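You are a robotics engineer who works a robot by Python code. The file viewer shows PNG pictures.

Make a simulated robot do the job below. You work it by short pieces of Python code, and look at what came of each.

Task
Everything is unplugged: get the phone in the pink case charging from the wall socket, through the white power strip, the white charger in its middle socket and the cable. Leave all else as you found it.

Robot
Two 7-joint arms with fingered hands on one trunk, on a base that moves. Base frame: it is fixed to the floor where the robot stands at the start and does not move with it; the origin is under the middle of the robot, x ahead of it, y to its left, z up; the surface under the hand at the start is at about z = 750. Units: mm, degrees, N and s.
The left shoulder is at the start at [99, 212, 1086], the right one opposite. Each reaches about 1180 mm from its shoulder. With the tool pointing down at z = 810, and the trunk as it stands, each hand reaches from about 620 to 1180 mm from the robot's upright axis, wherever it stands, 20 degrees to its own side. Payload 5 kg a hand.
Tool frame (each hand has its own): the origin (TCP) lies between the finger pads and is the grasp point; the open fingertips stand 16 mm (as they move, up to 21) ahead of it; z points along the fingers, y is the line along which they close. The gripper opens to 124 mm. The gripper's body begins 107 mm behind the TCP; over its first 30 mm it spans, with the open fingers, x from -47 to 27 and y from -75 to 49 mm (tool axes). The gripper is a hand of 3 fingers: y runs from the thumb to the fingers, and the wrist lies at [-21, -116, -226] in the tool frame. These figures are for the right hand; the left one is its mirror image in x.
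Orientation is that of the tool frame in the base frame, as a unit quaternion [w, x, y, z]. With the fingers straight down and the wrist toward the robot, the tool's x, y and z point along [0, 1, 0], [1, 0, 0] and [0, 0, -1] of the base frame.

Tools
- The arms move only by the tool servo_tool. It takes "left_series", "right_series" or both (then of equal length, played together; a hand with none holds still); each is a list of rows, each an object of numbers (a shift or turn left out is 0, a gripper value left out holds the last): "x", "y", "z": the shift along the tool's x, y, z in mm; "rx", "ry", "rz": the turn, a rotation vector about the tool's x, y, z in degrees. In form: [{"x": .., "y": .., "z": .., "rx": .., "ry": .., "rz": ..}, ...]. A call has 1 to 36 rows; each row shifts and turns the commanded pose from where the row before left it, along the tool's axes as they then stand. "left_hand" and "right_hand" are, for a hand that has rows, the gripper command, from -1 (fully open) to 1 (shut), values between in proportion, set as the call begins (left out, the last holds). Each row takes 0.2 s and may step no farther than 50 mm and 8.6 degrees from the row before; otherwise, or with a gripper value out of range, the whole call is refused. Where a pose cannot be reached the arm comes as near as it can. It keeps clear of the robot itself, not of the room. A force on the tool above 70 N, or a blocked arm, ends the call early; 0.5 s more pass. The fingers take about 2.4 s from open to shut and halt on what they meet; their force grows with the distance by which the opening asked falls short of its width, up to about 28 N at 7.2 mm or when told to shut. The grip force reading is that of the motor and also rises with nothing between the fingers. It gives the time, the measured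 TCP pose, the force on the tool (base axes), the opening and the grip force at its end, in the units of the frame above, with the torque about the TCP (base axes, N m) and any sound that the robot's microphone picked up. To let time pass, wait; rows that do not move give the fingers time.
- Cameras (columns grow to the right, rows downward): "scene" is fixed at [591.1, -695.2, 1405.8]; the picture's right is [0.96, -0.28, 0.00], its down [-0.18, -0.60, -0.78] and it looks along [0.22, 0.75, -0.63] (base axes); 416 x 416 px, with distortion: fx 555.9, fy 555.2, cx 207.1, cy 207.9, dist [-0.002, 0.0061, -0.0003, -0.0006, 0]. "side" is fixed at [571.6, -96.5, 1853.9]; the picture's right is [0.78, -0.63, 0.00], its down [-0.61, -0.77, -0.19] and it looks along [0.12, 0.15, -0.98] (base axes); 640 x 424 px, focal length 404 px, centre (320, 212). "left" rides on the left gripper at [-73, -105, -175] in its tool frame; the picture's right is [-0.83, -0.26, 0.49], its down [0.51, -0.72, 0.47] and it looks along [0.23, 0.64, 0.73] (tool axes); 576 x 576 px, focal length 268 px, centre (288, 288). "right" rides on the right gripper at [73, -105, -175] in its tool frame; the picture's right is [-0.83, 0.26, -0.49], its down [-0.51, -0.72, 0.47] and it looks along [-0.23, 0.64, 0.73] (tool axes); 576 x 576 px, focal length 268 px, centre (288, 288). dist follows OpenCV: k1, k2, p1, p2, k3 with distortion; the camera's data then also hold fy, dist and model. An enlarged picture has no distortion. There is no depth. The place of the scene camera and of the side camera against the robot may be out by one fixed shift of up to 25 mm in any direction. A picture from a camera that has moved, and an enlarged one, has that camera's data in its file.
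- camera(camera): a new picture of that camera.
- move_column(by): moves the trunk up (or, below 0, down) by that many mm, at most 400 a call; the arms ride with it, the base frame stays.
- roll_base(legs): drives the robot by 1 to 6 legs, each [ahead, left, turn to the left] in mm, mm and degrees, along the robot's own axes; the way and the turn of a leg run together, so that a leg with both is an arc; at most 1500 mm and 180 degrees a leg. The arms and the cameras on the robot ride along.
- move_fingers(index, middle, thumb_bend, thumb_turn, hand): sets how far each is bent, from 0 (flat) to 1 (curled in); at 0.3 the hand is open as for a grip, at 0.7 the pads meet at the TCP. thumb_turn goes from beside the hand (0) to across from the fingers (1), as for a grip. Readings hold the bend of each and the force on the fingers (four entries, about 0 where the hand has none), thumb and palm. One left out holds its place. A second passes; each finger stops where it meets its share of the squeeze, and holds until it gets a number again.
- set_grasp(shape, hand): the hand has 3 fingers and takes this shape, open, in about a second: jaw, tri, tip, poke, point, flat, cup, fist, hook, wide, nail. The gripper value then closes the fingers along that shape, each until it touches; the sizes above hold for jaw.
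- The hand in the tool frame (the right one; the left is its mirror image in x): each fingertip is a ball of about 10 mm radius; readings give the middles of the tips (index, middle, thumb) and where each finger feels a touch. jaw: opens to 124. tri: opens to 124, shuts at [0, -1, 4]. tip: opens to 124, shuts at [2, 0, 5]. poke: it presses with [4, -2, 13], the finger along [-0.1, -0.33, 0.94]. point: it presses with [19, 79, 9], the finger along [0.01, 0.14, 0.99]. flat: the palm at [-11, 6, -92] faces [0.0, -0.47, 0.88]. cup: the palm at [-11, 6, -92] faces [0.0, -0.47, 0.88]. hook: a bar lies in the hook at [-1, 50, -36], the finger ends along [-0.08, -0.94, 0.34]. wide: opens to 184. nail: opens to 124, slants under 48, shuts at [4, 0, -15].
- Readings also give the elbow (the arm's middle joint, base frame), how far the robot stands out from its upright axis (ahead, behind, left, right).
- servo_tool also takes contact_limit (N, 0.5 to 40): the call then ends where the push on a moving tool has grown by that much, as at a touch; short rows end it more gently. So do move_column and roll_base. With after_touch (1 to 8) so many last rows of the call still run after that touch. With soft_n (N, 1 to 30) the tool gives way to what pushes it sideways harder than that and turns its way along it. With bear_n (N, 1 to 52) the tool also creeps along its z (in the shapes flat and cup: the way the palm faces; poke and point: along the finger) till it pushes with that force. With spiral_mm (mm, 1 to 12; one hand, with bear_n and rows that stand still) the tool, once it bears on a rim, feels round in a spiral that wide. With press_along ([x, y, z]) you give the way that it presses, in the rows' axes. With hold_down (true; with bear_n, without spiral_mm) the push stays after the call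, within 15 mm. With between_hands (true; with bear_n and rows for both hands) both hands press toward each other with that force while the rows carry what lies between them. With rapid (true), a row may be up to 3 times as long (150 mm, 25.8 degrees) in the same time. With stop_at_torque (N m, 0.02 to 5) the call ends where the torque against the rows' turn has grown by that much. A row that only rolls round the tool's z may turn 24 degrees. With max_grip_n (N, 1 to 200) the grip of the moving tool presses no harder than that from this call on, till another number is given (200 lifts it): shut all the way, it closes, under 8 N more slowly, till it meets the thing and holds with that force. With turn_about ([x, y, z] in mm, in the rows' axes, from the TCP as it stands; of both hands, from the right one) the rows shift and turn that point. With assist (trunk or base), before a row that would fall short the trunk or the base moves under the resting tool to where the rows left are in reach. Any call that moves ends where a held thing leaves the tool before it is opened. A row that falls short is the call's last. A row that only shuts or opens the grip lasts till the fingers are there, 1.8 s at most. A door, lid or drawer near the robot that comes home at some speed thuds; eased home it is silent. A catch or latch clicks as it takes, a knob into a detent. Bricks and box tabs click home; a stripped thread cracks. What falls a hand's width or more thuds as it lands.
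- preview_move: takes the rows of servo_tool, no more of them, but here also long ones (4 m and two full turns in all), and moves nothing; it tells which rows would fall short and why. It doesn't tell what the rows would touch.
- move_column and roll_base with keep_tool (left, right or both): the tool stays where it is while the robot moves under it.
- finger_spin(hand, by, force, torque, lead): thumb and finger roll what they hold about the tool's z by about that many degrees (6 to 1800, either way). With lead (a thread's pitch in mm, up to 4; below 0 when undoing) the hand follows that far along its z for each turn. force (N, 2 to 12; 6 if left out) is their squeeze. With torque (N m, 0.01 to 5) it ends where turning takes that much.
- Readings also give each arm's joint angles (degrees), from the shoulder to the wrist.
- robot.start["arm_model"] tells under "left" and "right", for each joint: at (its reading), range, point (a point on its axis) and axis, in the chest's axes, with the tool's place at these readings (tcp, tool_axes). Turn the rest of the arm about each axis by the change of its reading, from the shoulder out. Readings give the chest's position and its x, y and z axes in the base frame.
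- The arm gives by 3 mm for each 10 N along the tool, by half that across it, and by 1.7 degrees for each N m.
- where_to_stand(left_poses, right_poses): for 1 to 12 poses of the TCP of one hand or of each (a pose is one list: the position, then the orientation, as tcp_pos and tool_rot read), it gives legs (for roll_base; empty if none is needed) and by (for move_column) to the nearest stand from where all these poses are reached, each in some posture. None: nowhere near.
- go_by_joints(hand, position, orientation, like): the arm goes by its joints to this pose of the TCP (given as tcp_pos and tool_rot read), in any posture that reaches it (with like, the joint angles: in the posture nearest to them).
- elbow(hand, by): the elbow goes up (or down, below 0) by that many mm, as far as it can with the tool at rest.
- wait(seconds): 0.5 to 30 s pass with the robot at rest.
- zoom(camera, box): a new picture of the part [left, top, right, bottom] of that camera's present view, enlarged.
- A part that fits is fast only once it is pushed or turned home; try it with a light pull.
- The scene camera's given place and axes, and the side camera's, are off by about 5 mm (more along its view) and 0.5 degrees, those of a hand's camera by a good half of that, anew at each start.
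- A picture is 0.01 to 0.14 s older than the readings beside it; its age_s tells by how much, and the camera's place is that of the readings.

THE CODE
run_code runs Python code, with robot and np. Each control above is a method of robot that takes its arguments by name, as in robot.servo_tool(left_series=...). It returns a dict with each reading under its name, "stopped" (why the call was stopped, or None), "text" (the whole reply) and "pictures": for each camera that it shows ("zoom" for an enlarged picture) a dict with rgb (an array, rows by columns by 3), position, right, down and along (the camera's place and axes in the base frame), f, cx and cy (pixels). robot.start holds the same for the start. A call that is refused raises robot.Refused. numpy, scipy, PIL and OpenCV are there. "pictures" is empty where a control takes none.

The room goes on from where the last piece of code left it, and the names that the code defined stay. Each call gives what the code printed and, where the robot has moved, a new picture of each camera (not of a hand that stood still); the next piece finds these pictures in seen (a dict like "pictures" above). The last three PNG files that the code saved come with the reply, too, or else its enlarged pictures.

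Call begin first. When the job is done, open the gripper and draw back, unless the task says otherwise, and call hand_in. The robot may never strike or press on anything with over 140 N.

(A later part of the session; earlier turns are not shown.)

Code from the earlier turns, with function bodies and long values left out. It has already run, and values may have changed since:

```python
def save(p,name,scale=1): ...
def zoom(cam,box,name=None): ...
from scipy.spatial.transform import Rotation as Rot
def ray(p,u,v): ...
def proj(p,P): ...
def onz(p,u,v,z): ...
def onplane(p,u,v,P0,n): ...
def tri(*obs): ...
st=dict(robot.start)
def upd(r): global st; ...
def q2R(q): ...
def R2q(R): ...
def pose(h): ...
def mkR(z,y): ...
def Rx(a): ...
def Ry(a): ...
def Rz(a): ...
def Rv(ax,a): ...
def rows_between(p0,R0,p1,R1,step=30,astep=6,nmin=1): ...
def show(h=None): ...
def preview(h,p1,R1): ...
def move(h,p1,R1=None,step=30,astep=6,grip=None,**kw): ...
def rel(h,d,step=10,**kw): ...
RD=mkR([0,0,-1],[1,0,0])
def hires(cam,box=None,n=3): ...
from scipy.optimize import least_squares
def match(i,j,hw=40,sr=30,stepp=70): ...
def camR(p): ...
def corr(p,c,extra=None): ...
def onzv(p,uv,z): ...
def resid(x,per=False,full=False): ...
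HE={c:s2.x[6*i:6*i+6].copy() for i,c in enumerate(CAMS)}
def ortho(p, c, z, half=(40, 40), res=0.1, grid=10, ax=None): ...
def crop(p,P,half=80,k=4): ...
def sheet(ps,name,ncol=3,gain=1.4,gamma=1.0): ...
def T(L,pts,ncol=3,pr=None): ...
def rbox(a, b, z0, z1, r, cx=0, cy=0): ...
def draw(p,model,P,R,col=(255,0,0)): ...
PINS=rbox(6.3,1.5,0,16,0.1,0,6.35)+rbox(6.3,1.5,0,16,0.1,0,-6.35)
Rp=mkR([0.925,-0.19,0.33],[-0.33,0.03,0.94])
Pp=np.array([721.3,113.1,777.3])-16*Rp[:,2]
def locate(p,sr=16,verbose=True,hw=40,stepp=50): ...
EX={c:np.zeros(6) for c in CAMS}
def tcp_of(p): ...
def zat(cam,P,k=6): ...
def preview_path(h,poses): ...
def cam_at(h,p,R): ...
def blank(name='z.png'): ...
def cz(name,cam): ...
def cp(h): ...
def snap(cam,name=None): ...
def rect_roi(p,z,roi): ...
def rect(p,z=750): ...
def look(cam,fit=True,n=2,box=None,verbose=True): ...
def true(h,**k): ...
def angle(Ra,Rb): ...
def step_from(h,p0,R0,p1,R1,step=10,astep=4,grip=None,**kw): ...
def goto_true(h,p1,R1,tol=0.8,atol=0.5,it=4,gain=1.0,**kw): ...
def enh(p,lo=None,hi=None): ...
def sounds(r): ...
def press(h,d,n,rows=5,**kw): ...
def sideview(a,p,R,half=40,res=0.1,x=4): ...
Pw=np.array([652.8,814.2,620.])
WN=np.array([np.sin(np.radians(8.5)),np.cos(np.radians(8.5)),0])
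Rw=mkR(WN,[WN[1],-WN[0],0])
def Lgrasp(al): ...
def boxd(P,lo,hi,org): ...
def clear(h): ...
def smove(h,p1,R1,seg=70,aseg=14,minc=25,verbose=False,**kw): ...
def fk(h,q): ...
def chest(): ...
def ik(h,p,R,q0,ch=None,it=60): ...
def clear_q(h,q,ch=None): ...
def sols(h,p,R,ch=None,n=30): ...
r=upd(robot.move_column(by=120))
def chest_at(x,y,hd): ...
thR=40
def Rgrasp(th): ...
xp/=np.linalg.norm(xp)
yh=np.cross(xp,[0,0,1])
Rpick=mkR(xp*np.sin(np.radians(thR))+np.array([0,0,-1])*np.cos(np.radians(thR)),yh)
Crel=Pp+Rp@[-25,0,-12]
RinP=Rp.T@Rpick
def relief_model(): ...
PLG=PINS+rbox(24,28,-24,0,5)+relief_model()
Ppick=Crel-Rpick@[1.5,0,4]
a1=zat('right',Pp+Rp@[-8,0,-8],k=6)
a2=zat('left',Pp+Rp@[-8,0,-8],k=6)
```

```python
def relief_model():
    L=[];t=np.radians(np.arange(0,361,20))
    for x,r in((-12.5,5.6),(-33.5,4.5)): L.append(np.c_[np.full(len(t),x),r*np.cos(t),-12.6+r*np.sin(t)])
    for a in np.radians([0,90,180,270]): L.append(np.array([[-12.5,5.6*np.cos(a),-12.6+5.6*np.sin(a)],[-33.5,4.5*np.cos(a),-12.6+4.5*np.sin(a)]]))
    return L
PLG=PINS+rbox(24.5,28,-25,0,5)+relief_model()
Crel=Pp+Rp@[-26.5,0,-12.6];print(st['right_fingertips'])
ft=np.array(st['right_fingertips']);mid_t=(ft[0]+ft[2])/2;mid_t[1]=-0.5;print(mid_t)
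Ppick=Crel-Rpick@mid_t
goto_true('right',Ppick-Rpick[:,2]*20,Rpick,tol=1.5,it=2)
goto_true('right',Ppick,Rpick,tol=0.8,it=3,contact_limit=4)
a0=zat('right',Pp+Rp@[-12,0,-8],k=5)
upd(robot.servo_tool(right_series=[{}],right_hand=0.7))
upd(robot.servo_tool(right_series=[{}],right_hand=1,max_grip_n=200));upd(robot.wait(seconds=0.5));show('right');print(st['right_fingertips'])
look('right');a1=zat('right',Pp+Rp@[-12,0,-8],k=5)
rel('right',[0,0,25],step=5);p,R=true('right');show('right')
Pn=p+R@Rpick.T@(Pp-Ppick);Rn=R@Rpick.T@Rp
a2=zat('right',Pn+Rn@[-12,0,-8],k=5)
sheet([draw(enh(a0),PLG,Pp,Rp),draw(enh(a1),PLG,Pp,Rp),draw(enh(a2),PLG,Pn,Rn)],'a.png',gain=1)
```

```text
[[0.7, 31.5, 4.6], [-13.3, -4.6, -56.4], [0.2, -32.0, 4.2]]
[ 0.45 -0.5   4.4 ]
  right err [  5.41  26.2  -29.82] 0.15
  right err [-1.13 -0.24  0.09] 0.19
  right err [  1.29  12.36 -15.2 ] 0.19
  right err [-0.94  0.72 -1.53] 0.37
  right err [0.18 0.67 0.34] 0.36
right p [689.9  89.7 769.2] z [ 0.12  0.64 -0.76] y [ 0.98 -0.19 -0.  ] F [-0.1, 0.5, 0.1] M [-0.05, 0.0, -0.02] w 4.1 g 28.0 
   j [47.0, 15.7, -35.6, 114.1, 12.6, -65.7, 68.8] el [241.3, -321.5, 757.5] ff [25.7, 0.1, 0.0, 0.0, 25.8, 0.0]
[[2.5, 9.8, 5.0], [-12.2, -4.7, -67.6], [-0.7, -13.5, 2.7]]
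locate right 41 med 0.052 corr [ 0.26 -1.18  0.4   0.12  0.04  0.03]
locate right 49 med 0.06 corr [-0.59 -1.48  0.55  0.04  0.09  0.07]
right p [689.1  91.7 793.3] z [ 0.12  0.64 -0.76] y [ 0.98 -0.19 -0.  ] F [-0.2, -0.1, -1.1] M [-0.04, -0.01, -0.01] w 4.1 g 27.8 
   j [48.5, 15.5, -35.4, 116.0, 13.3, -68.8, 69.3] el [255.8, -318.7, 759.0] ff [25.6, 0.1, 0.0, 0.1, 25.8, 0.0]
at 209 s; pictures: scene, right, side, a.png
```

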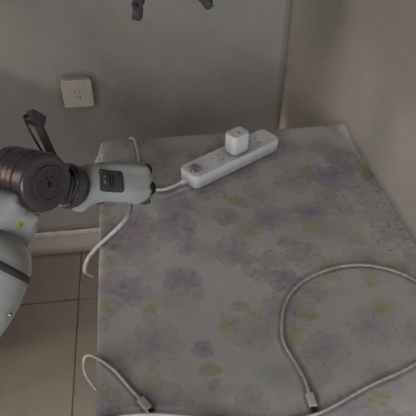

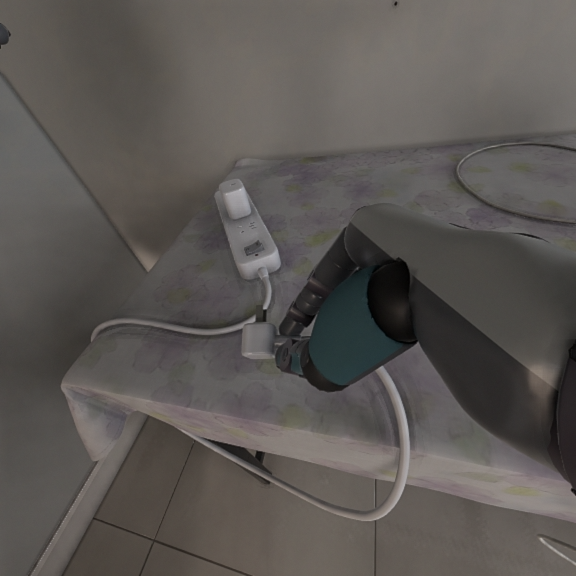

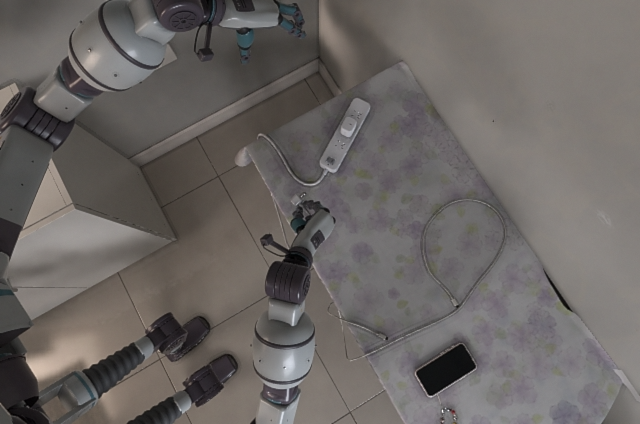

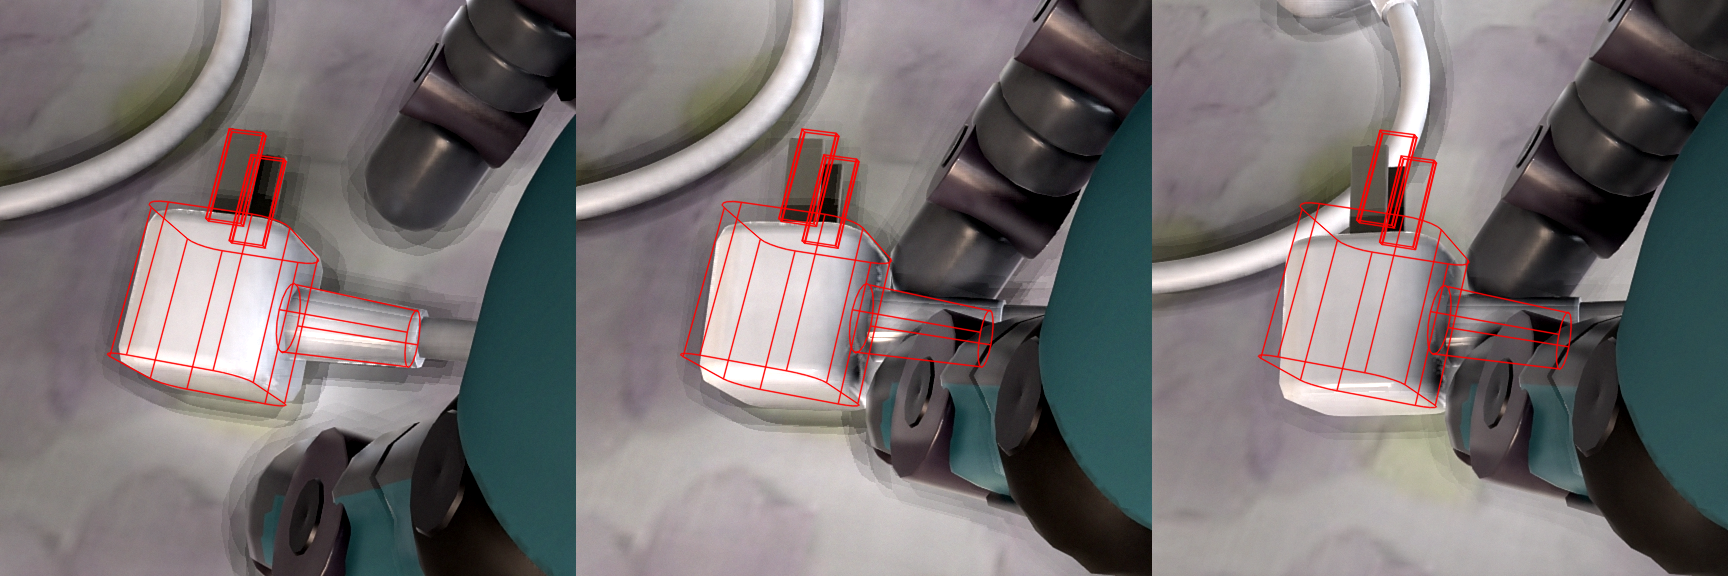

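```python
RinP=Rp.T@Rpick
for Ph,ph,yaw in(([780,90,880],15,0),([780,90,880],15,15),([800,90,890],25,10),([800,90,890],5,10)):
    Rh=Rz(yaw)@Ry(ph)@mkR([1,0,0],[0,0,1]);Ph=np.array(Ph,float);print(Ph,ph,yaw)
    for h,Rr,pp in(('left',Rh@Lgrasp(15),Ph+Rh@[0,0,-18]),('right',Rh@RinP,Ph+Rh@[-27,0,-12])):
        q=ik(h,pp,Rr,st[h+'_joint angles'])
        print('  ',h,None if q is None else (q.round(0),*clear_q(h,q)))
```

```text
[780.  90. 880.] 15 0
   left (array([ 29.,   6., -10., 111., -15.,   4.,  26.]), {'cab': 187, 'items': 187, 'table': 79, 'wallL': 597}, array([106.65, 251.46, 716.86]))
   right (array([ 74.,  12., -29.,  89.,  52., -97.,  63.]), {'cab': 714, 'items': 674, 'table': 120, 'wallL': 773}, array([ 429.37, -292.12,  875.67]))
[780.  90. 880.] 15 15
   left (array([ 26., -19.,   1., 111., -57.,   8.,  43.]), {'cab': 341, 'items': 277, 'table': 67, 'wallL': 641}, array([ 83.68,  55.73, 740.44]))
   right (array([ 81.,  13., -34.,  80.,  62., -97.,  49.]), {'cab': 723, 'items': 675, 'table': 130, 'wallL': 766}, array([ 460.38, -298.19,  915.28]))
[800.  90. 890.] 25 10
   left (array([ 33.,   2., -13., 115., -39., -18.,  44.]), {'cab': 210, 'items': 211, 'table': 111, 'wallL': 620}, array([133.81, 224.06, 717.66]))
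   right (array([  84.,    9.,  -32.,   71.,   62., -103.,   54.]), {'cab': 714, 'items': 672, 'table': 141, 'wallL': 755}, array([ 480.62, -269.4 ,  937.07]))
[800.  90. 890.] 5 10
   left (array([ 30., -13.,   1., 104., -35.,  21.,  26.]), {'cab': 310, 'items': 266, 'table': 32, 'wallL': 641}, array([113.09, 100.65, 728.61]))
   right (array([ 78.,  14., -33.,  86.,  57., -89.,  50.]), {'cab': 726, 'items': 676, 'table': 125, 'wallL': 778}, array([ 444.31, -312.68,  899.13]))
at 209 s; pictures: none, as the robot has not moved
```

```python
vr=look('right',n=2);vs=corr(hires('side',[160,106,480,318],n=1),HE['side'],EX['side']);vc=corr(hires('scene',[0,110,208,318],n=1),HE['scene'],EX['scene'])
save(enh(vr),'a.png',1);save(enh(vs),'b.png',2);save(enh(vc),'c.png',2)
```

```text
locate right 43 med 0.07 corr [-0.6  -1.34  0.4   0.04  0.07  0.05]
at 209 s; pictures: a.png, b.png, c.png
```

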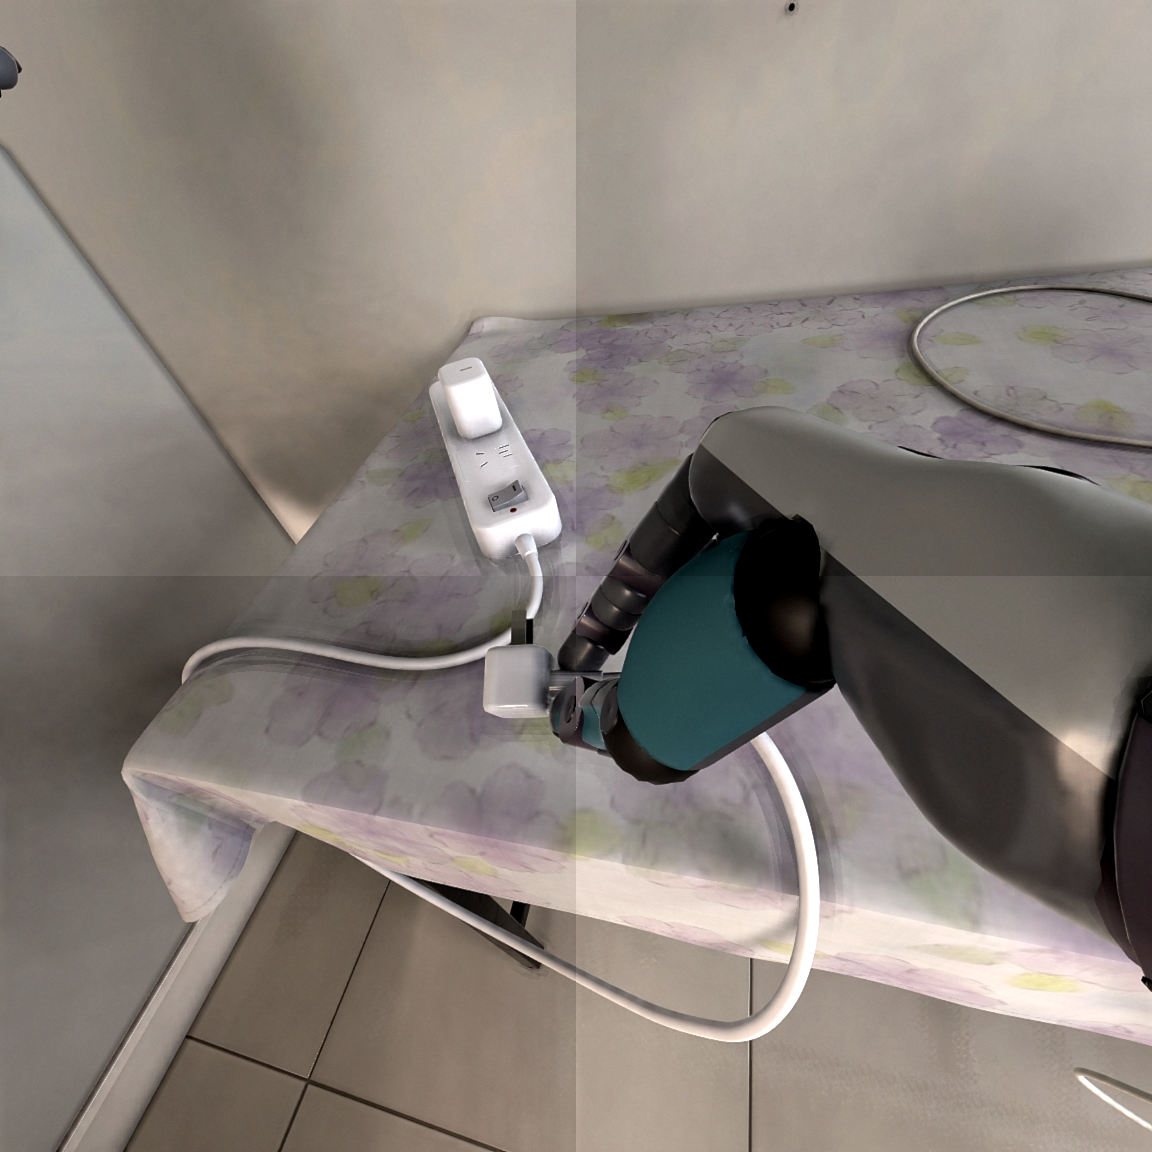

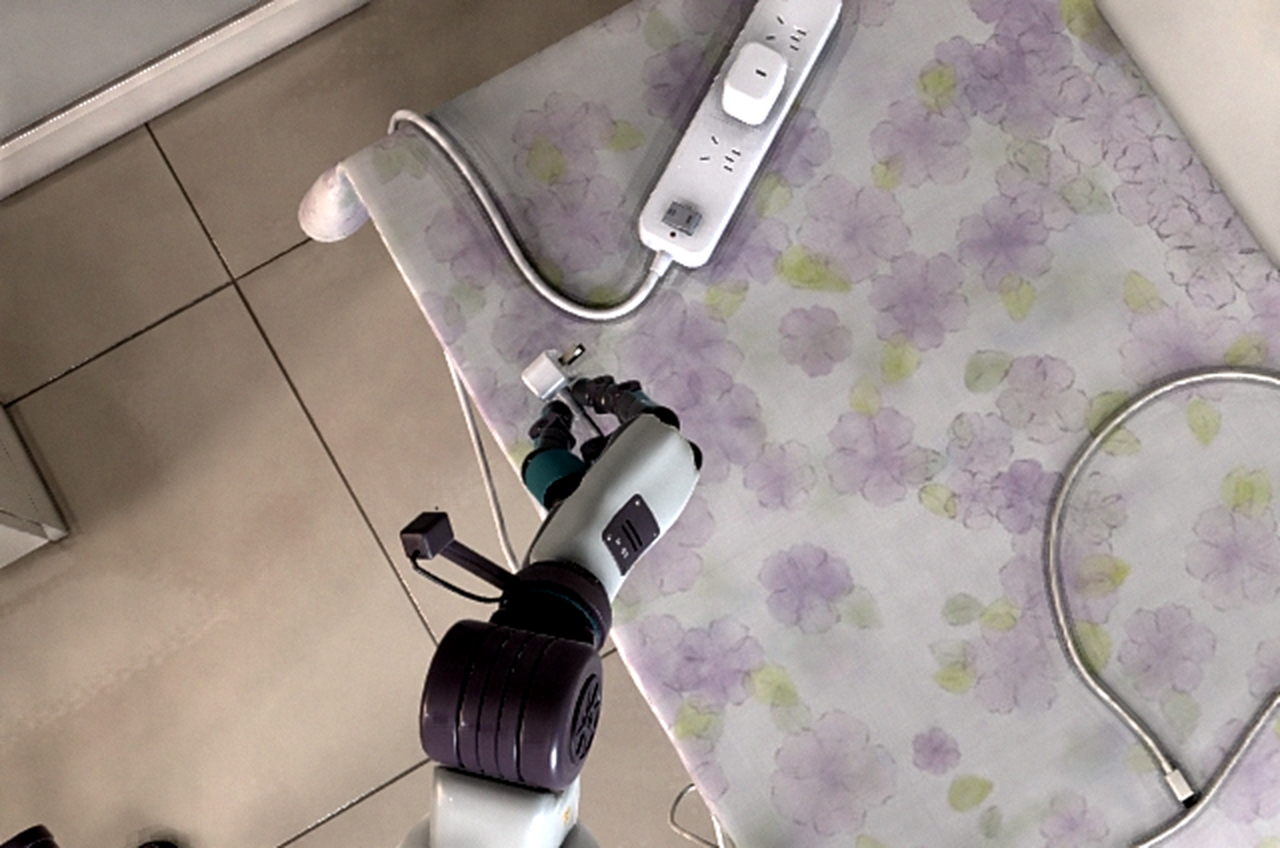

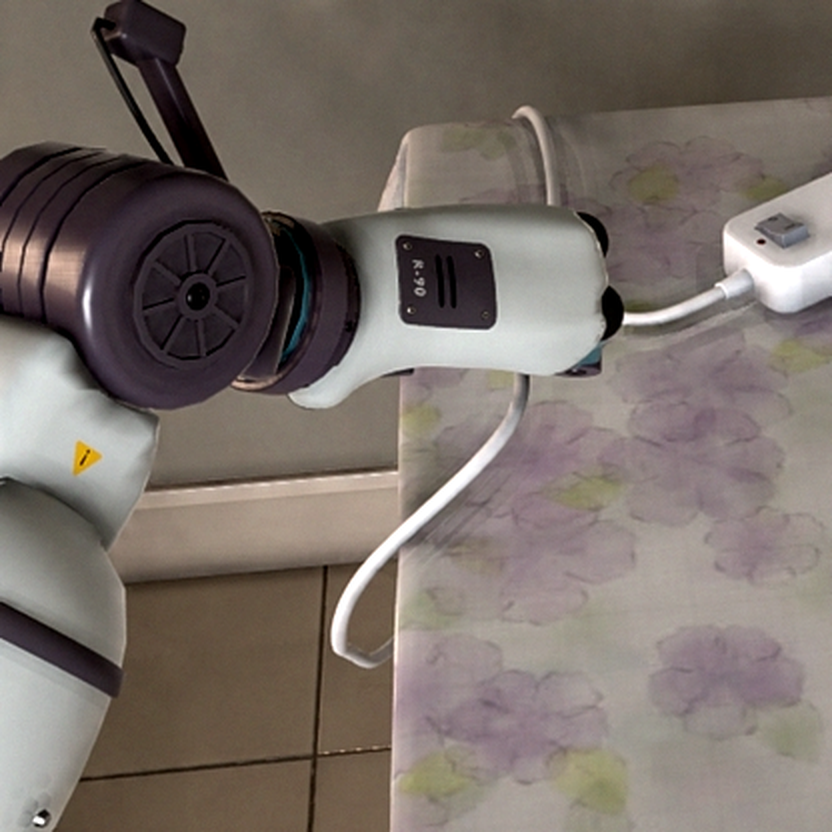

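```python
ch=chest_at(0,-190,0)
for Ph,ph,yaw in(([760,100,870],15,5),([760,100,870],25,10)):
    Rh=Rz(yaw)@Ry(ph)@mkR([1,0,0],[0,0,1]);Ph=np.array(Ph,float);print(Ph,ph,yaw)
    for h,Rr,pp in(('left',Rh@Lgrasp(15),Ph+Rh@[0,0,-18]),('right',Rh@RinP,Ph+Rh@[-27,0,-12])):
        q=ik(h,pp,Rr,st[h+'_joint angles'],ch)
        print('  ',h,None if q is None else (q.round(0),*clear_q(h,q,ch)))
p,R=pose('right')
smove('right',[715,80,850],R,step=8)
r=upd(robot.roll_base(legs=[[0,-190,0]],keep_tool='right'));print(r['stopped'],st['robot x, y, heading']);show();print(clear('left'),clear('right'))
```

```text
[760. 100. 870.] 15 5
   left (array([ 24.,  20.,   2., 111.,   4.,   9.,  21.]), {'cab': 251, 'items': 259, 'table': 83, 'wallL': 635}, array([ 65.8 , 184.29, 742.94]))
   right (array([ 77.,  -5., -35.,  78.,  44., -93.,  64.]), {'cab': 744, 'items': 763, 'table': 114, 'wallL': 765}, array([ 449.25, -340.14,  892.16]))
[760. 100. 870.] 25 10
   left (array([ 24.,  18.,   2., 117.,  -8.,  -9.,  33.]), {'cab': 269, 'items': 274, 'table': 111, 'wallL': 656}, array([ 68.86, 169.45, 737.79]))
   right (array([ 83.,  -7., -35.,  67.,  51., -98.,  61.]), {'cab': 759, 'items': 780, 'table': 134, 'wallL': 751}, array([ 473.87, -322.87,  929.45]))
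None [-1.6, -186.8, 0.2]
left p [ 850.8  209.6 1000.7] z [ 0.17 -0.05 -0.98] y [ 0.95 -0.25  0.18] F [-0.3, -0.3, -0.5] M [0.0, 0.01, 0.01] w 123.6 g 0.0 
   j [76.8, 51.3, -24.0, 95.1, 58.5, -71.8, 6.1] el [330.9, 384.8, 1004.6] ff [0.1, 0.1, 0.0, 0.0, 0.1, 0.1]
right p [715.   81.2 850.3] z [ 0.12  0.64 -0.76] y [ 0.98 -0.19 -0.  ] F [1.3, -0.1, -0.2] M [-0.05, -0.01, 0.0] w 3.0 g 27.8 
   j [59.0, -2.2, -44.0, 103.4, 2.5, -74.9, 74.9] el [330.5, -360.3, 790.0] ff [26.5, 0.1, 0.1, 0.0, 26.6, 0.0]
{'cab': 191, 'items': 150, 'table': 307, 'wallL': 432} {'cab': 606, 'items': 618, 'table': 123, 'wallL': 769}
at 216 s; pictures: scene, right, left, side
```

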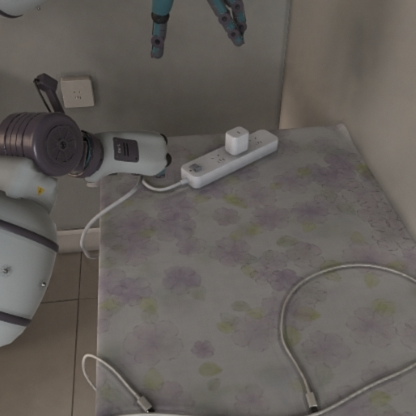

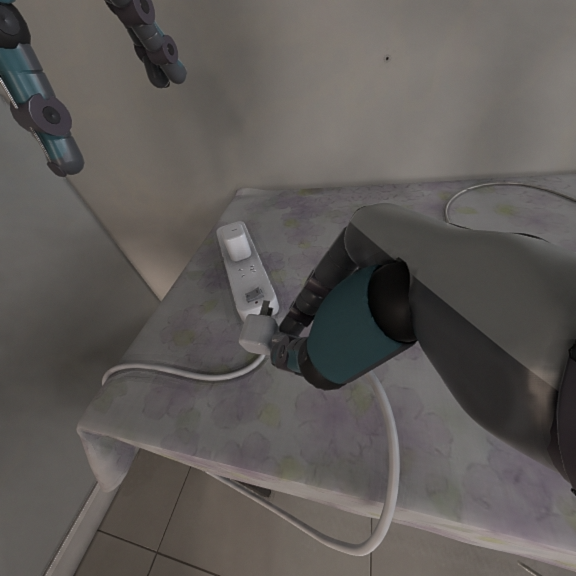

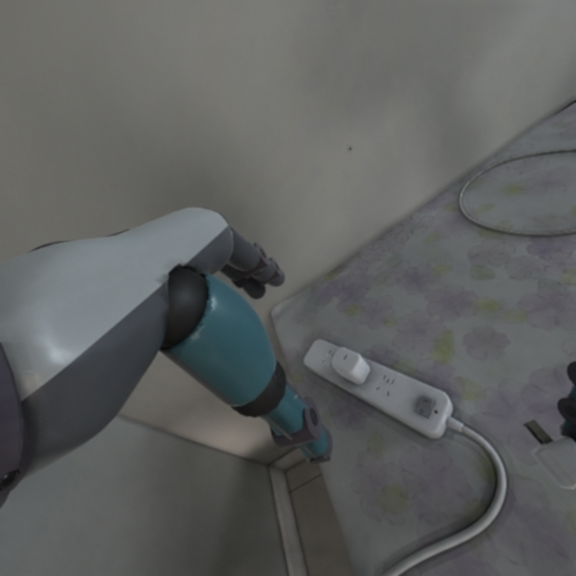

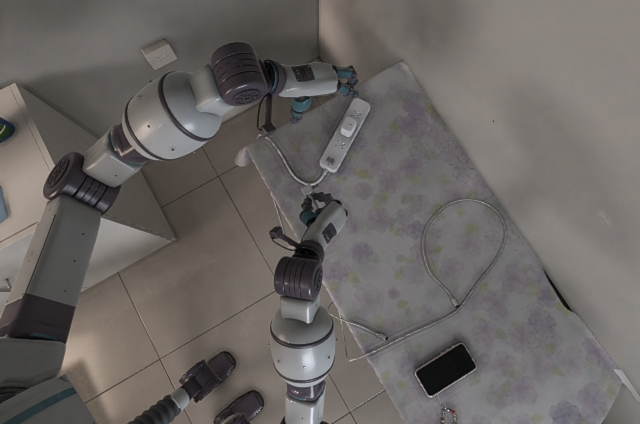

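```python
p,R=true('right');look('left')
Pn=p+R@Rpick.T@(Pp-Ppick);Rn=R@Rpick.T@Rp
a1=zat('right',Pn+Rn@[-12,0,-8],k=5);a2=zat('left',Pn+Rn@[-12,0,-8],k=5);a3=zat('side',Pn+Rn@[-12,0,-8],k=6)
sheet([enh(a) for a in(a1,a2,a3)]+[draw(enh(a),PLG,Pn,Rn) for a in(a1,a2,a3)],'a.png',gain=1);print(st['right_fingertips'])
```

```text
locate right 22 med 0.06 corr [ 0.14 -0.98 -0.74 -0.01 -0.01  0.03]
locate left 84 med 0.046 corr [-1.56 -1.03 -0.66  0.03 -0.05 -0.02]
[[3.6, 10.9, 5.0], [-12.6, -3.0, -71.3], [1.9, -12.8, 2.6]]
at 216 s; pictures: a.png
```

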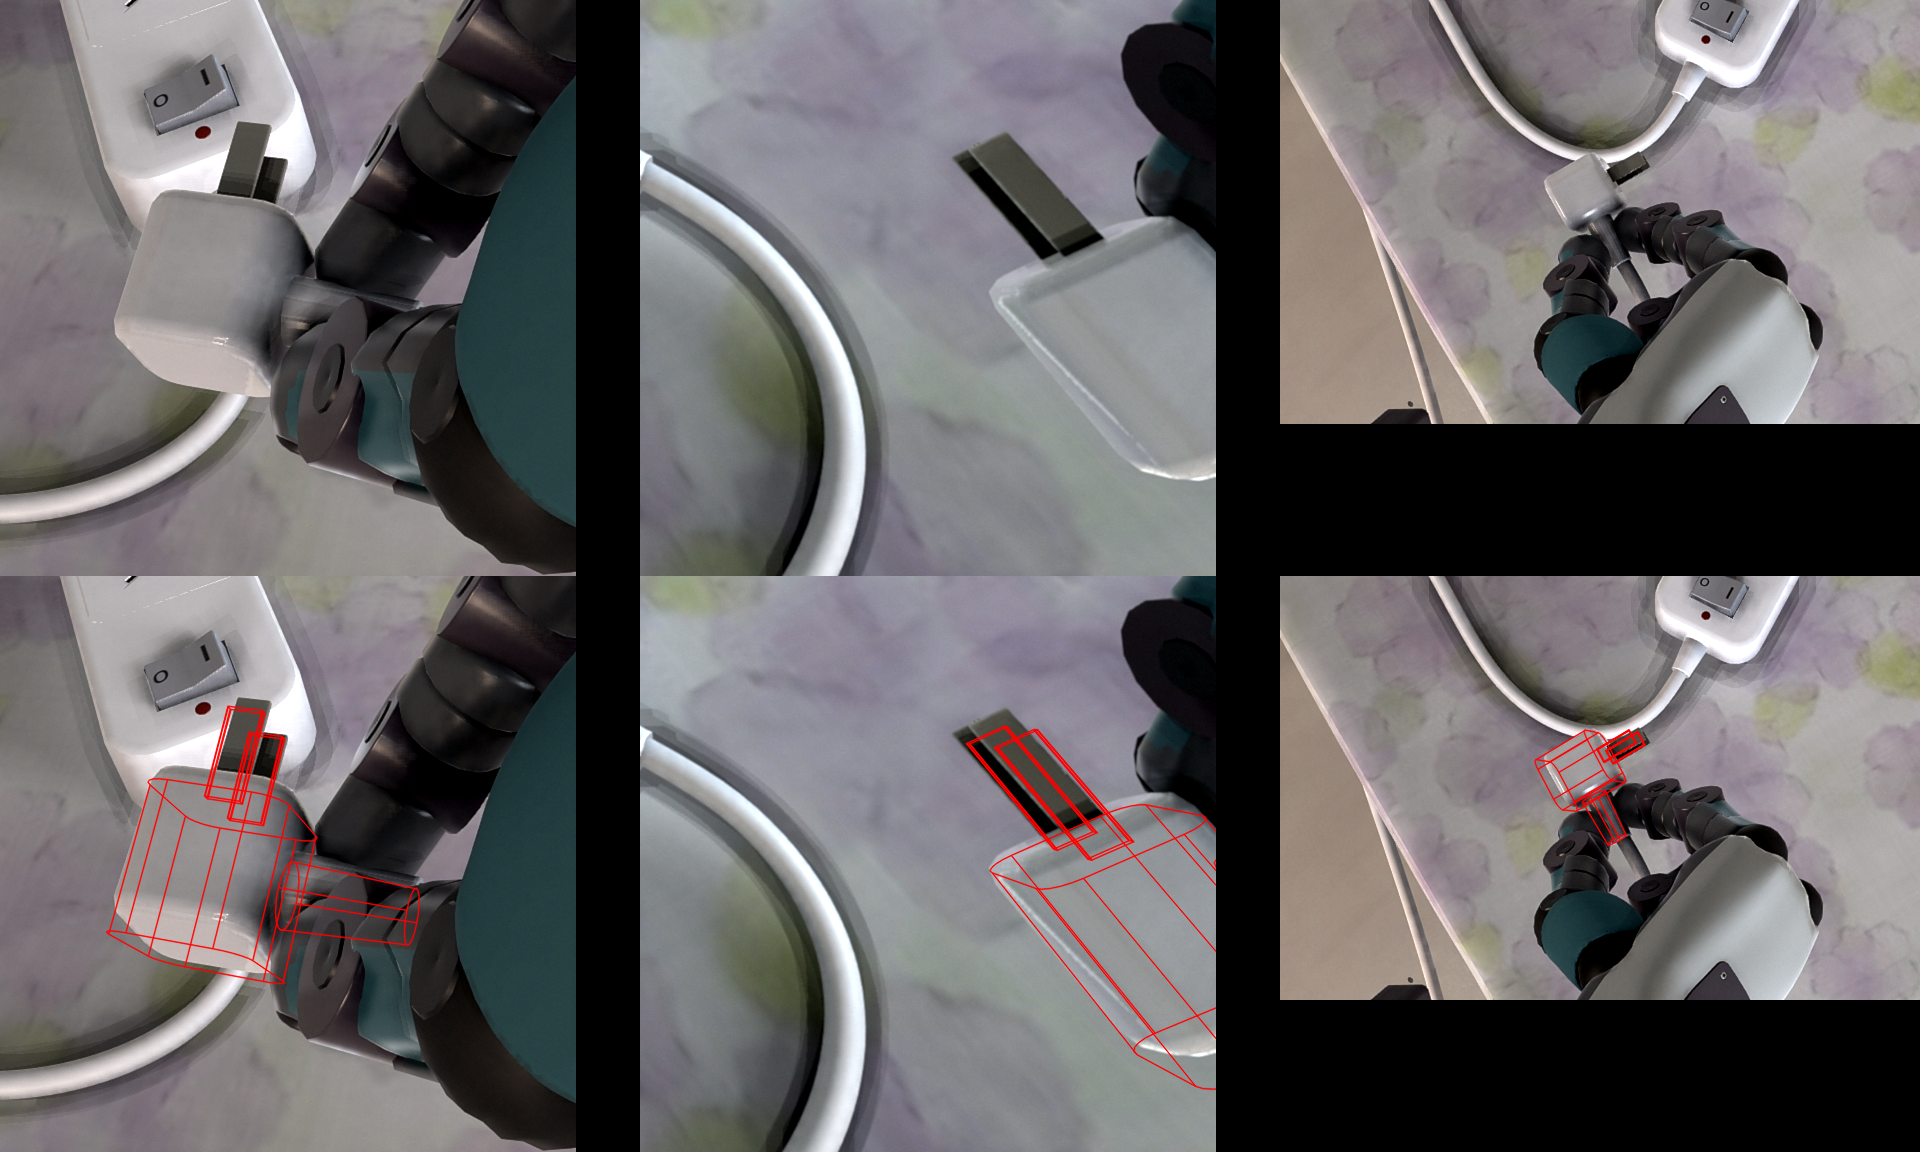

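```python
Rn=Rv(Rn[:,0],12)@Rn
Q=Rz(14)@Rv(Rn[:,0],25)
smove('right',[745,75,865],Q@R,step=6,astep=2.5)
Rh=Q@Rn;p2,R2=pose('right');Ph=p2+Q@(Pn-p);print(Ph,Rh)
upd(robot.set_grasp(shape='tri',hand='left'))
RL=Rh@Lgrasp(15);PL=Ph+Rh@[0,0,-15]-RL@[0,0,4.5]
pre=PL-RL[:,2]*70+Rh[:,0]*40
way=[([760,300,980],Rz(0)@Ry(-35)@RD),(pre+[0,80,30],RL),(pre,RL),(PL,RL)]
print(preview_path('left',way))
upd(robot.servo_tool(left_series=[{}],left_hand=0.0))
for w in way[:3]:
    if not smove('left',*w): break
show();print(clear('left'),clear('right'))
```

```text
[752.9  103.44 863.38] [[-0.05  0.3   0.95]
 [ 1.   -0.02  0.06]
 [ 0.04  0.95 -0.3 ]]
every row is in reach
left fingertips at the last pose, as now bent (base frame): [[757.0, 90.0, 936.0], [763.0, 114.0, 936.0], [714.0, 105.0, 800.0]]
CLOSE {'cab': 133, 'items': 7, 'table': 320, 'wallL': 395} [193.3, 442.6, 991.8]
left p [789.6 270.1 987. ] z [ 0.45 -0.02 -0.9 ] y [ 0.89 -0.09  0.45] F [0.5, 0.5, -0.6] M [0.02, -0.01, -0.02] w 62.4 g 0.1 
   j [50.0, 61.8, -7.7, 110.4, 47.0, -50.9, 21.3] el [193.3, 442.6, 991.8] ff [0.0, 0.0, 0.0, 0.0, 0.0, 0.1]
right p [743.8  72.7 865.7] z [-0.36  0.63 -0.69] y [ 0.91  0.07 -0.41] F [-0.6, 0.5, -1.5] M [-0.01, -0.04, -0.02] w 3.0 g 28.3 
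   j [75.7, 1.2, -42.7, 86.3, 42.8, -82.0, 68.7] el [439.5, -388.6, 876.9] ff [26.6, 0.1, 0.0, 0.0, 26.5, 0.1]
{'cab': 133, 'items': 7, 'table': 320, 'wallL': 395} {'cab': 724, 'items': 735, 'table': 103, 'wallL': 782}
at 224 s; pictures: scene, right, left, side
```

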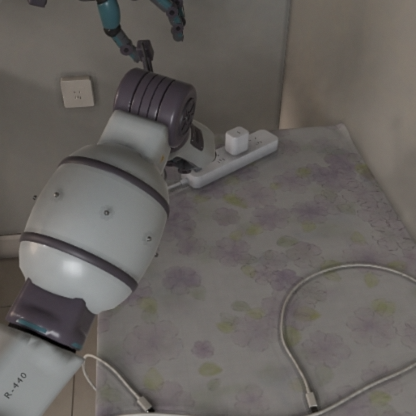

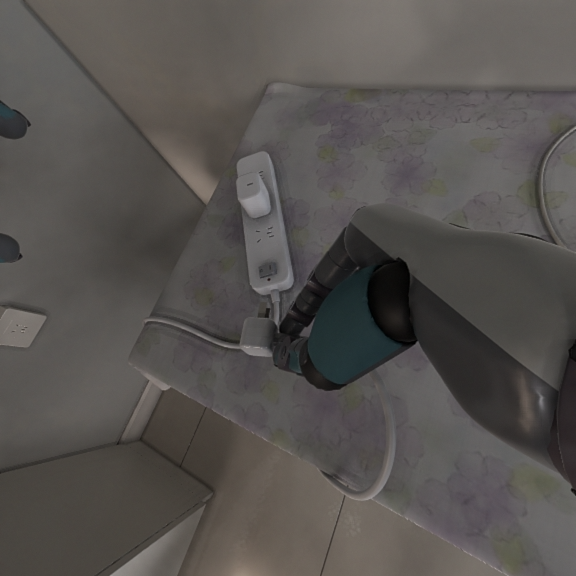

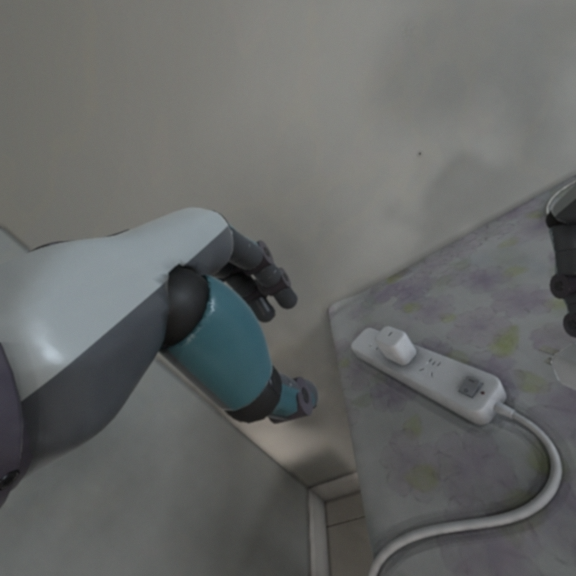

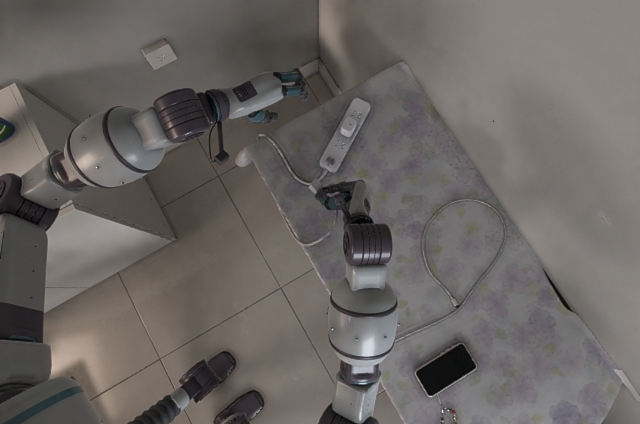

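```python
for i in range(3):
    upd(robot.elbow(hand='left',by=-50));print(st['left_elbow'],clear('left'),st['left_joint angles'])
way=[(pre+[20,70,50],Rv(RL[:,0],-15)@RL if False else Ry(15)@RL),(pre,RL)]
for w in way:
    if not smove('left',*w,verbose=True): break
show();print(clear('left'),clear('right'))
```

```text
[473.4, -72.0, 934.5] {'cab': 452, 'items': 439, 'table': 157, 'wallL': 486} [84.6, -14.8, 57.4, 110.5, 2.2, -96.4, -61.3]
[228.0, 356.5, 883.8] {'cab': 92, 'items': 99, 'table': 280, 'wallL': 462} [49.6, 44.0, 6.4, 110.5, 43.2, -64.6, 6.0]
[262.0, 283.9, 836.6] {'cab': 148, 'items': 179, 'table': 252, 'wallL': 484} [52.2, 32.1, 14.2, 110.5, 39.2, -72.9, -4.6]
   [755.2 255.5 971.8] [199.5, 255.8, 787.7] {'cab': 169, 'items': 184, 'table': 253, 'wallL': 498} [0.0, 0.7, -0.4]
   [719.5 242.1 957.1] [133.1, 216.6, 761.0] {'cab': 188, 'items': 213, 'table': 258, 'wallL': 509} [0.8, 0.1, -0.2]
   [687.3 226.2 942.8] [71.0, 191.2, 746.5] {'cab': 182, 'items': 207, 'table': 236, 'wallL': 521} [0.1, 0.8, -0.2]
   [676.2 192.4 915.6] [29.8, 172.5, 738.2] {'cab': 195, 'items': 222, 'table': 200, 'wallL': 556} [0.0, -0.2, 0.2]
   [664.6 158.2 892.1] [12.7, 107.9, 726.8] {'cab': 236, 'items': 263, 'table': 172, 'wallL': 591} [-0.5, -0.4, 0.4]
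left p [664.6 158.2 892.1] z [ 0.93 -0.2  -0.3 ] y [ 0.3  -0.02  0.95] F [-0.5, -0.4, 0.4] M [-0.04, -0.03, 0.03] w 62.4 g 0.0 
   j [18.1, 9.0, 21.2, 119.2, 105.6, -23.2, -80.9] el [12.7, 107.9, 726.8] ff [0.0, 0.0, 0.0, 0.0, 0.0, 0.1]
right p [744.6  72.  866.8] z [-0.36  0.63 -0.69] y [ 0.91  0.07 -0.41] F [-0.6, 0.8, -1.8] M [-0.02, -0.03, -0.02] w 2.7 g 27.8 
   j [75.7, 1.2, -42.7, 86.2, 42.9, -82.0, 68.6] el [440.5, -387.7, 876.9] ff [25.9, 0.0, 0.0, 0.0, 25.8, 0.1]
{'cab': 236, 'items': 263, 'table': 172, 'wallL': 591} {'cab': 726, 'items': 736, 'table': 103, 'wallL': 783}
at 238 s; pictures: scene, left, side
```

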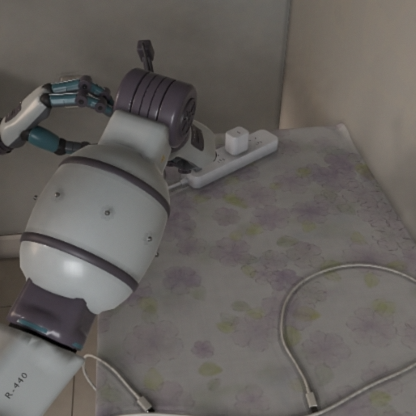

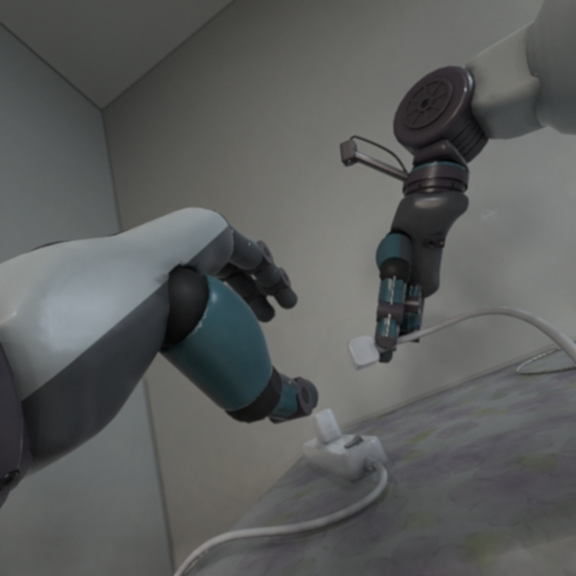

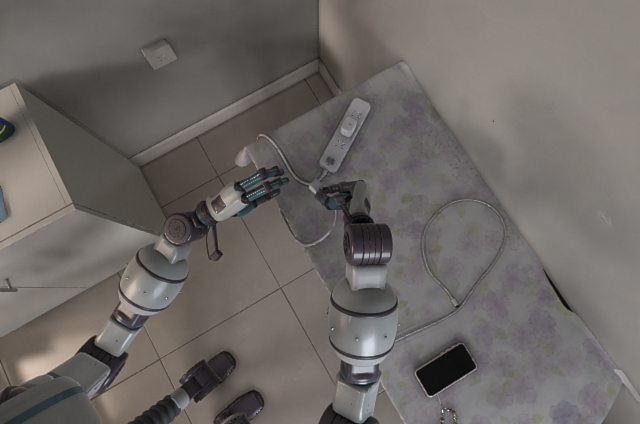

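```python
p,R=true('right');EX['left']=np.zeros(6)
a1=zat('right',Ph+Rh@[-6,0,-8],k=6);a2=zat('left',Ph+Rh@[-6,0,-8],k=6);a3=zat('side',Ph+Rh@[-6,0,-8],k=6)
L=[enh(a1),enh(crop(a2,Ph+Rh@[-6,0,-8],half=144,k=2)),enh(crop(a3,Ph+Rh@[-6,0,-8],half=72,k=4))]
sheet(L+[draw(a,PLG,Ph,Rh) for a in L],'a.png',gain=1)
```

```text
locate right 43 med 0.058 corr [-0.56 -1.85  0.47  0.05  0.09  0.07]
at 238 s; pictures: a.png
```

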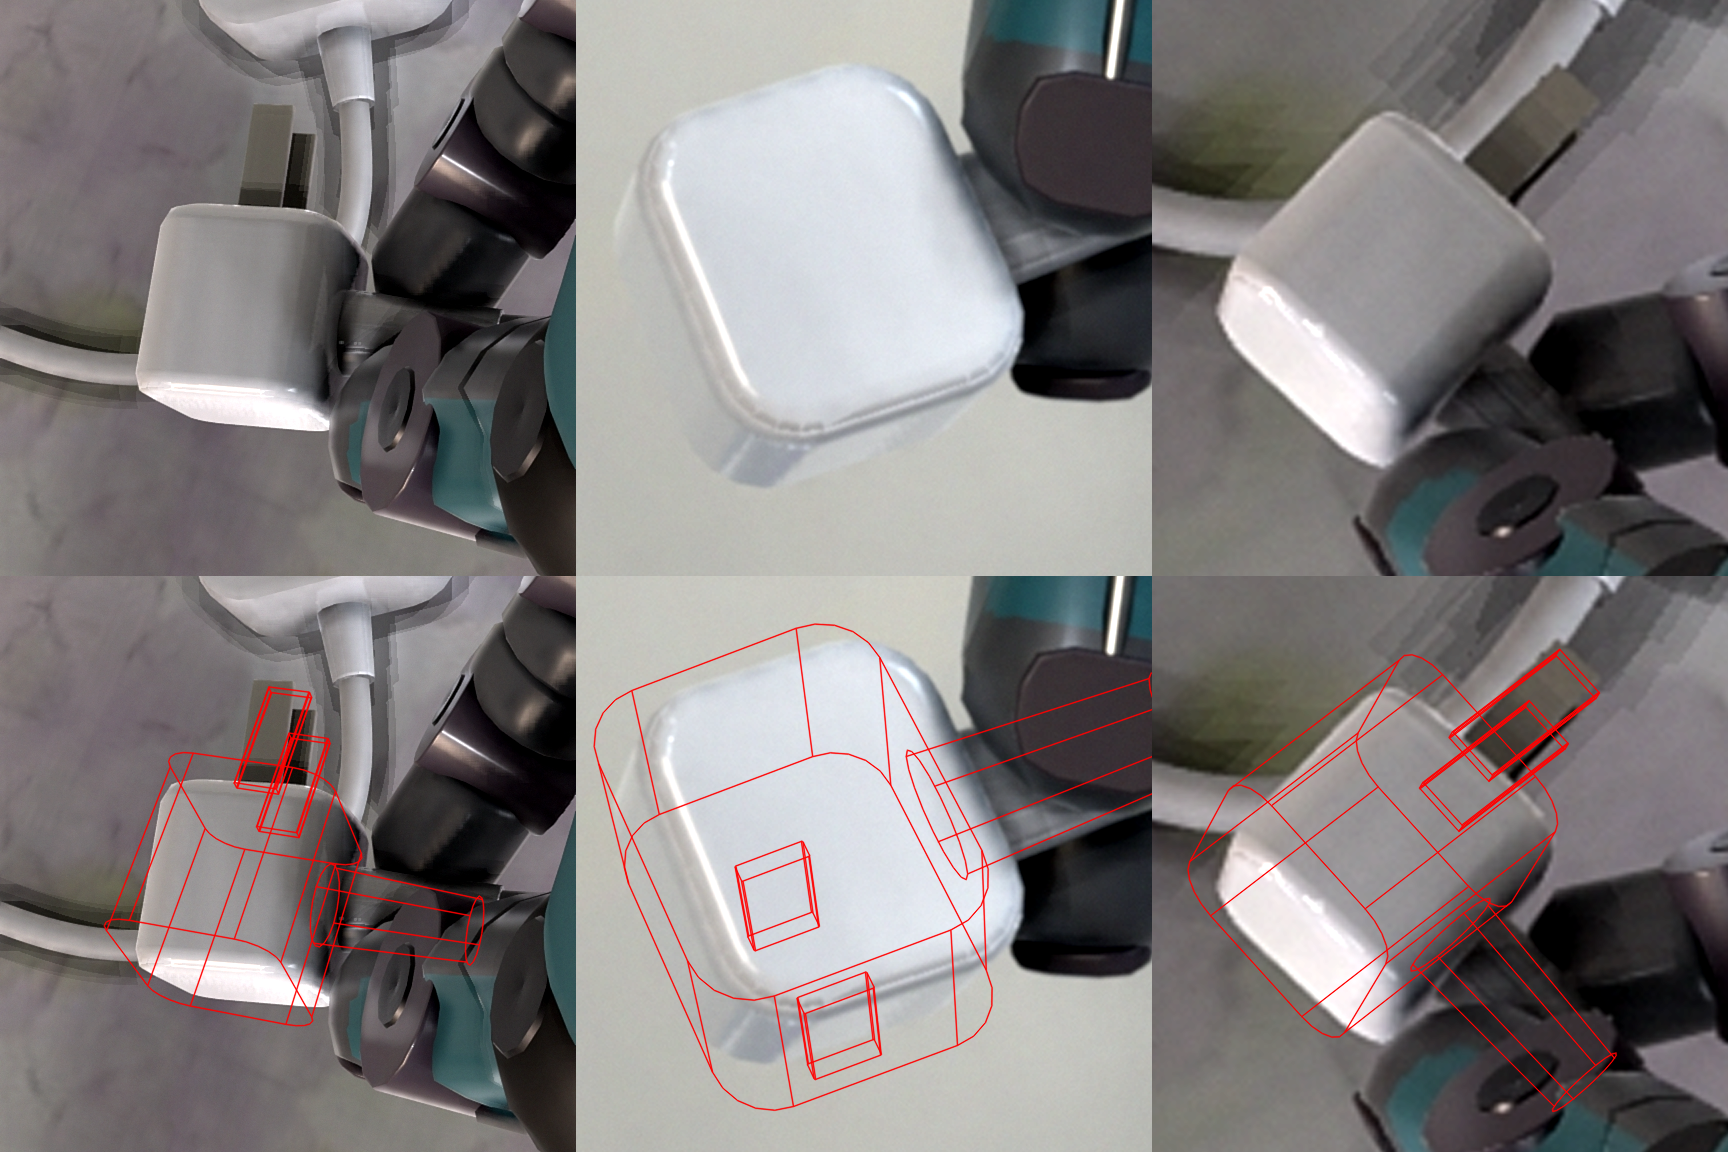

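```python
from scipy.spatial import ConvexHull
def solid(a,b,z0,z1,r,bev,cx=0):
    V=[]
    for z,d in((z0,bev),(z0+bev*0.3,bev*0.3),(z0+bev,0),(z1-bev,0),(z1-bev*0.3,bev*0.3),(z1,bev)):
        V.append(rbox(a-2*d,b-2*d,z,z,max(r-d,0.1),cx,0)[0])
    return np.vstack(V)
def hulld(uv,pts):
    h=ConvexHull(uv).equations;return (np.asarray(pts,float)@h[:,:2].T+h[:,2]).max(1)
def tile(L,u,v,ncol=3):
    H=max(p['rgb'].shape[0] for p in L);W=max(p['rgb'].shape[1] for p in L)
    return L[int(v//H)*ncol+int(u//W)],u%W,v%H
def fitpose(L,P0,R0,pts=(),sil=(),ncol=3,prior=(20,40),w=None):
    """pts: (model point,(u,v)); sil: (vertices,[(u,v)..]) in sheet pixels"""
    def get(x): return P0+x[:3],Rot.from_rotvec(np.radians(x[3:])).as_matrix()@R0
    def f(x):
        P,R=get(x);r=[]
        for m,uv in pts:
            p,u,v=tile(L,*uv,ncol);s=np.linalg.norm(P-p['position'])/p['f']*(w or {}).get(p['cam'],1)
            r+=list((proj(p,P+R@np.array(m,float))-[u,v])*s)
        for V,uvs in sil:
            p,_,_=tile(L,*uvs[0],ncol);q=[tile(L,*uv,ncol)[1:] for uv in uvs];s=np.linalg.norm(P-p['position'])/p['f']*(w or {}).get(p['cam'],1)
            r+=list(hulld(proj(p,V@R.T+P),q)*s)
        return np.r_[r,x[:3]/prior[0]*0.2,x[3:]/prior[1]*0.2]
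    s=least_squares(f,np.zeros(6),diff_step=None,x_scale=1.0,jac='3-point')
    print('fit',s.x,'rms',np.sqrt(np.mean(s.fun[:-6]**2)).round(2),'max',abs(s.fun[:-6]).max().round(2))
    return get(s.x)
PB=solid(24,28,-24.5,0,5,1.3)
pts=[((3.15,7.1,16),(252,104)),((-3.15,7.1,16),(292,105)),((-3.15,-5.6,16),(314,134)),((3.15,7.1,16),(1560,67)),((-3.15,7.1,16),(1597,104))]
sil=[(PB,[(150,295),(138,385),(200,417),(290,430),(230,205),(170,208),(345,238)]),
     (PB,[(760,90),(850,64),(930,112),(980,215),(1022,320),(760,487),(900,440),(660,375),(613,235),(645,155)]),
     (PB,[(1310,180),(1390,112),(1470,163),(1551,270),(1217,315),(1300,400),(1375,465)])]
Ph,Rh=fitpose(L,Ph,Rh,pts,sil);print(Ph,Rh)
sheet([draw(a,PLG,Ph,Rh) for a in L],'a.png',gain=1)
RL=Rh@Lgrasp(15);PL=Ph+Rh@[0,0,-14.5]-RL@[0,0,4.5]
p,R=pose('right');ft=np.array(st['right_fingertips']);print('right tips in plug frame',(p+ft@R.T-Ph)@Rh,'right z',Rh.T@R[:,2])
print(preview_path('left',[(PL-RL[:,2]*40+Rh[:,0]*15,RL),(PL,RL)]))
```

```text
fit [  0.08  -1.15   3.61   4.51 -14.01   3.26] rms 0.51 max 1.48
[752.98 102.29 866.99] [[-0.13  0.07  0.99]
 [ 0.99 -0.09  0.13]
 [ 0.1   0.99 -0.06]]
right tips in plug frame [[-23.96  -4.15  -3.98]
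 [-81.36  50.76  -2.02]
 [-25.15   5.01 -25.43]] right z [ 0.6  -0.77 -0.23]
every row is in reach
left fingertips at the last pose, as now bent (base frame): [[741.0, 84.0, 908.0], [743.0, 108.0, 910.0], [735.0, 103.0, 826.0]]
at 238 s; pictures: scene, side, a.png
```

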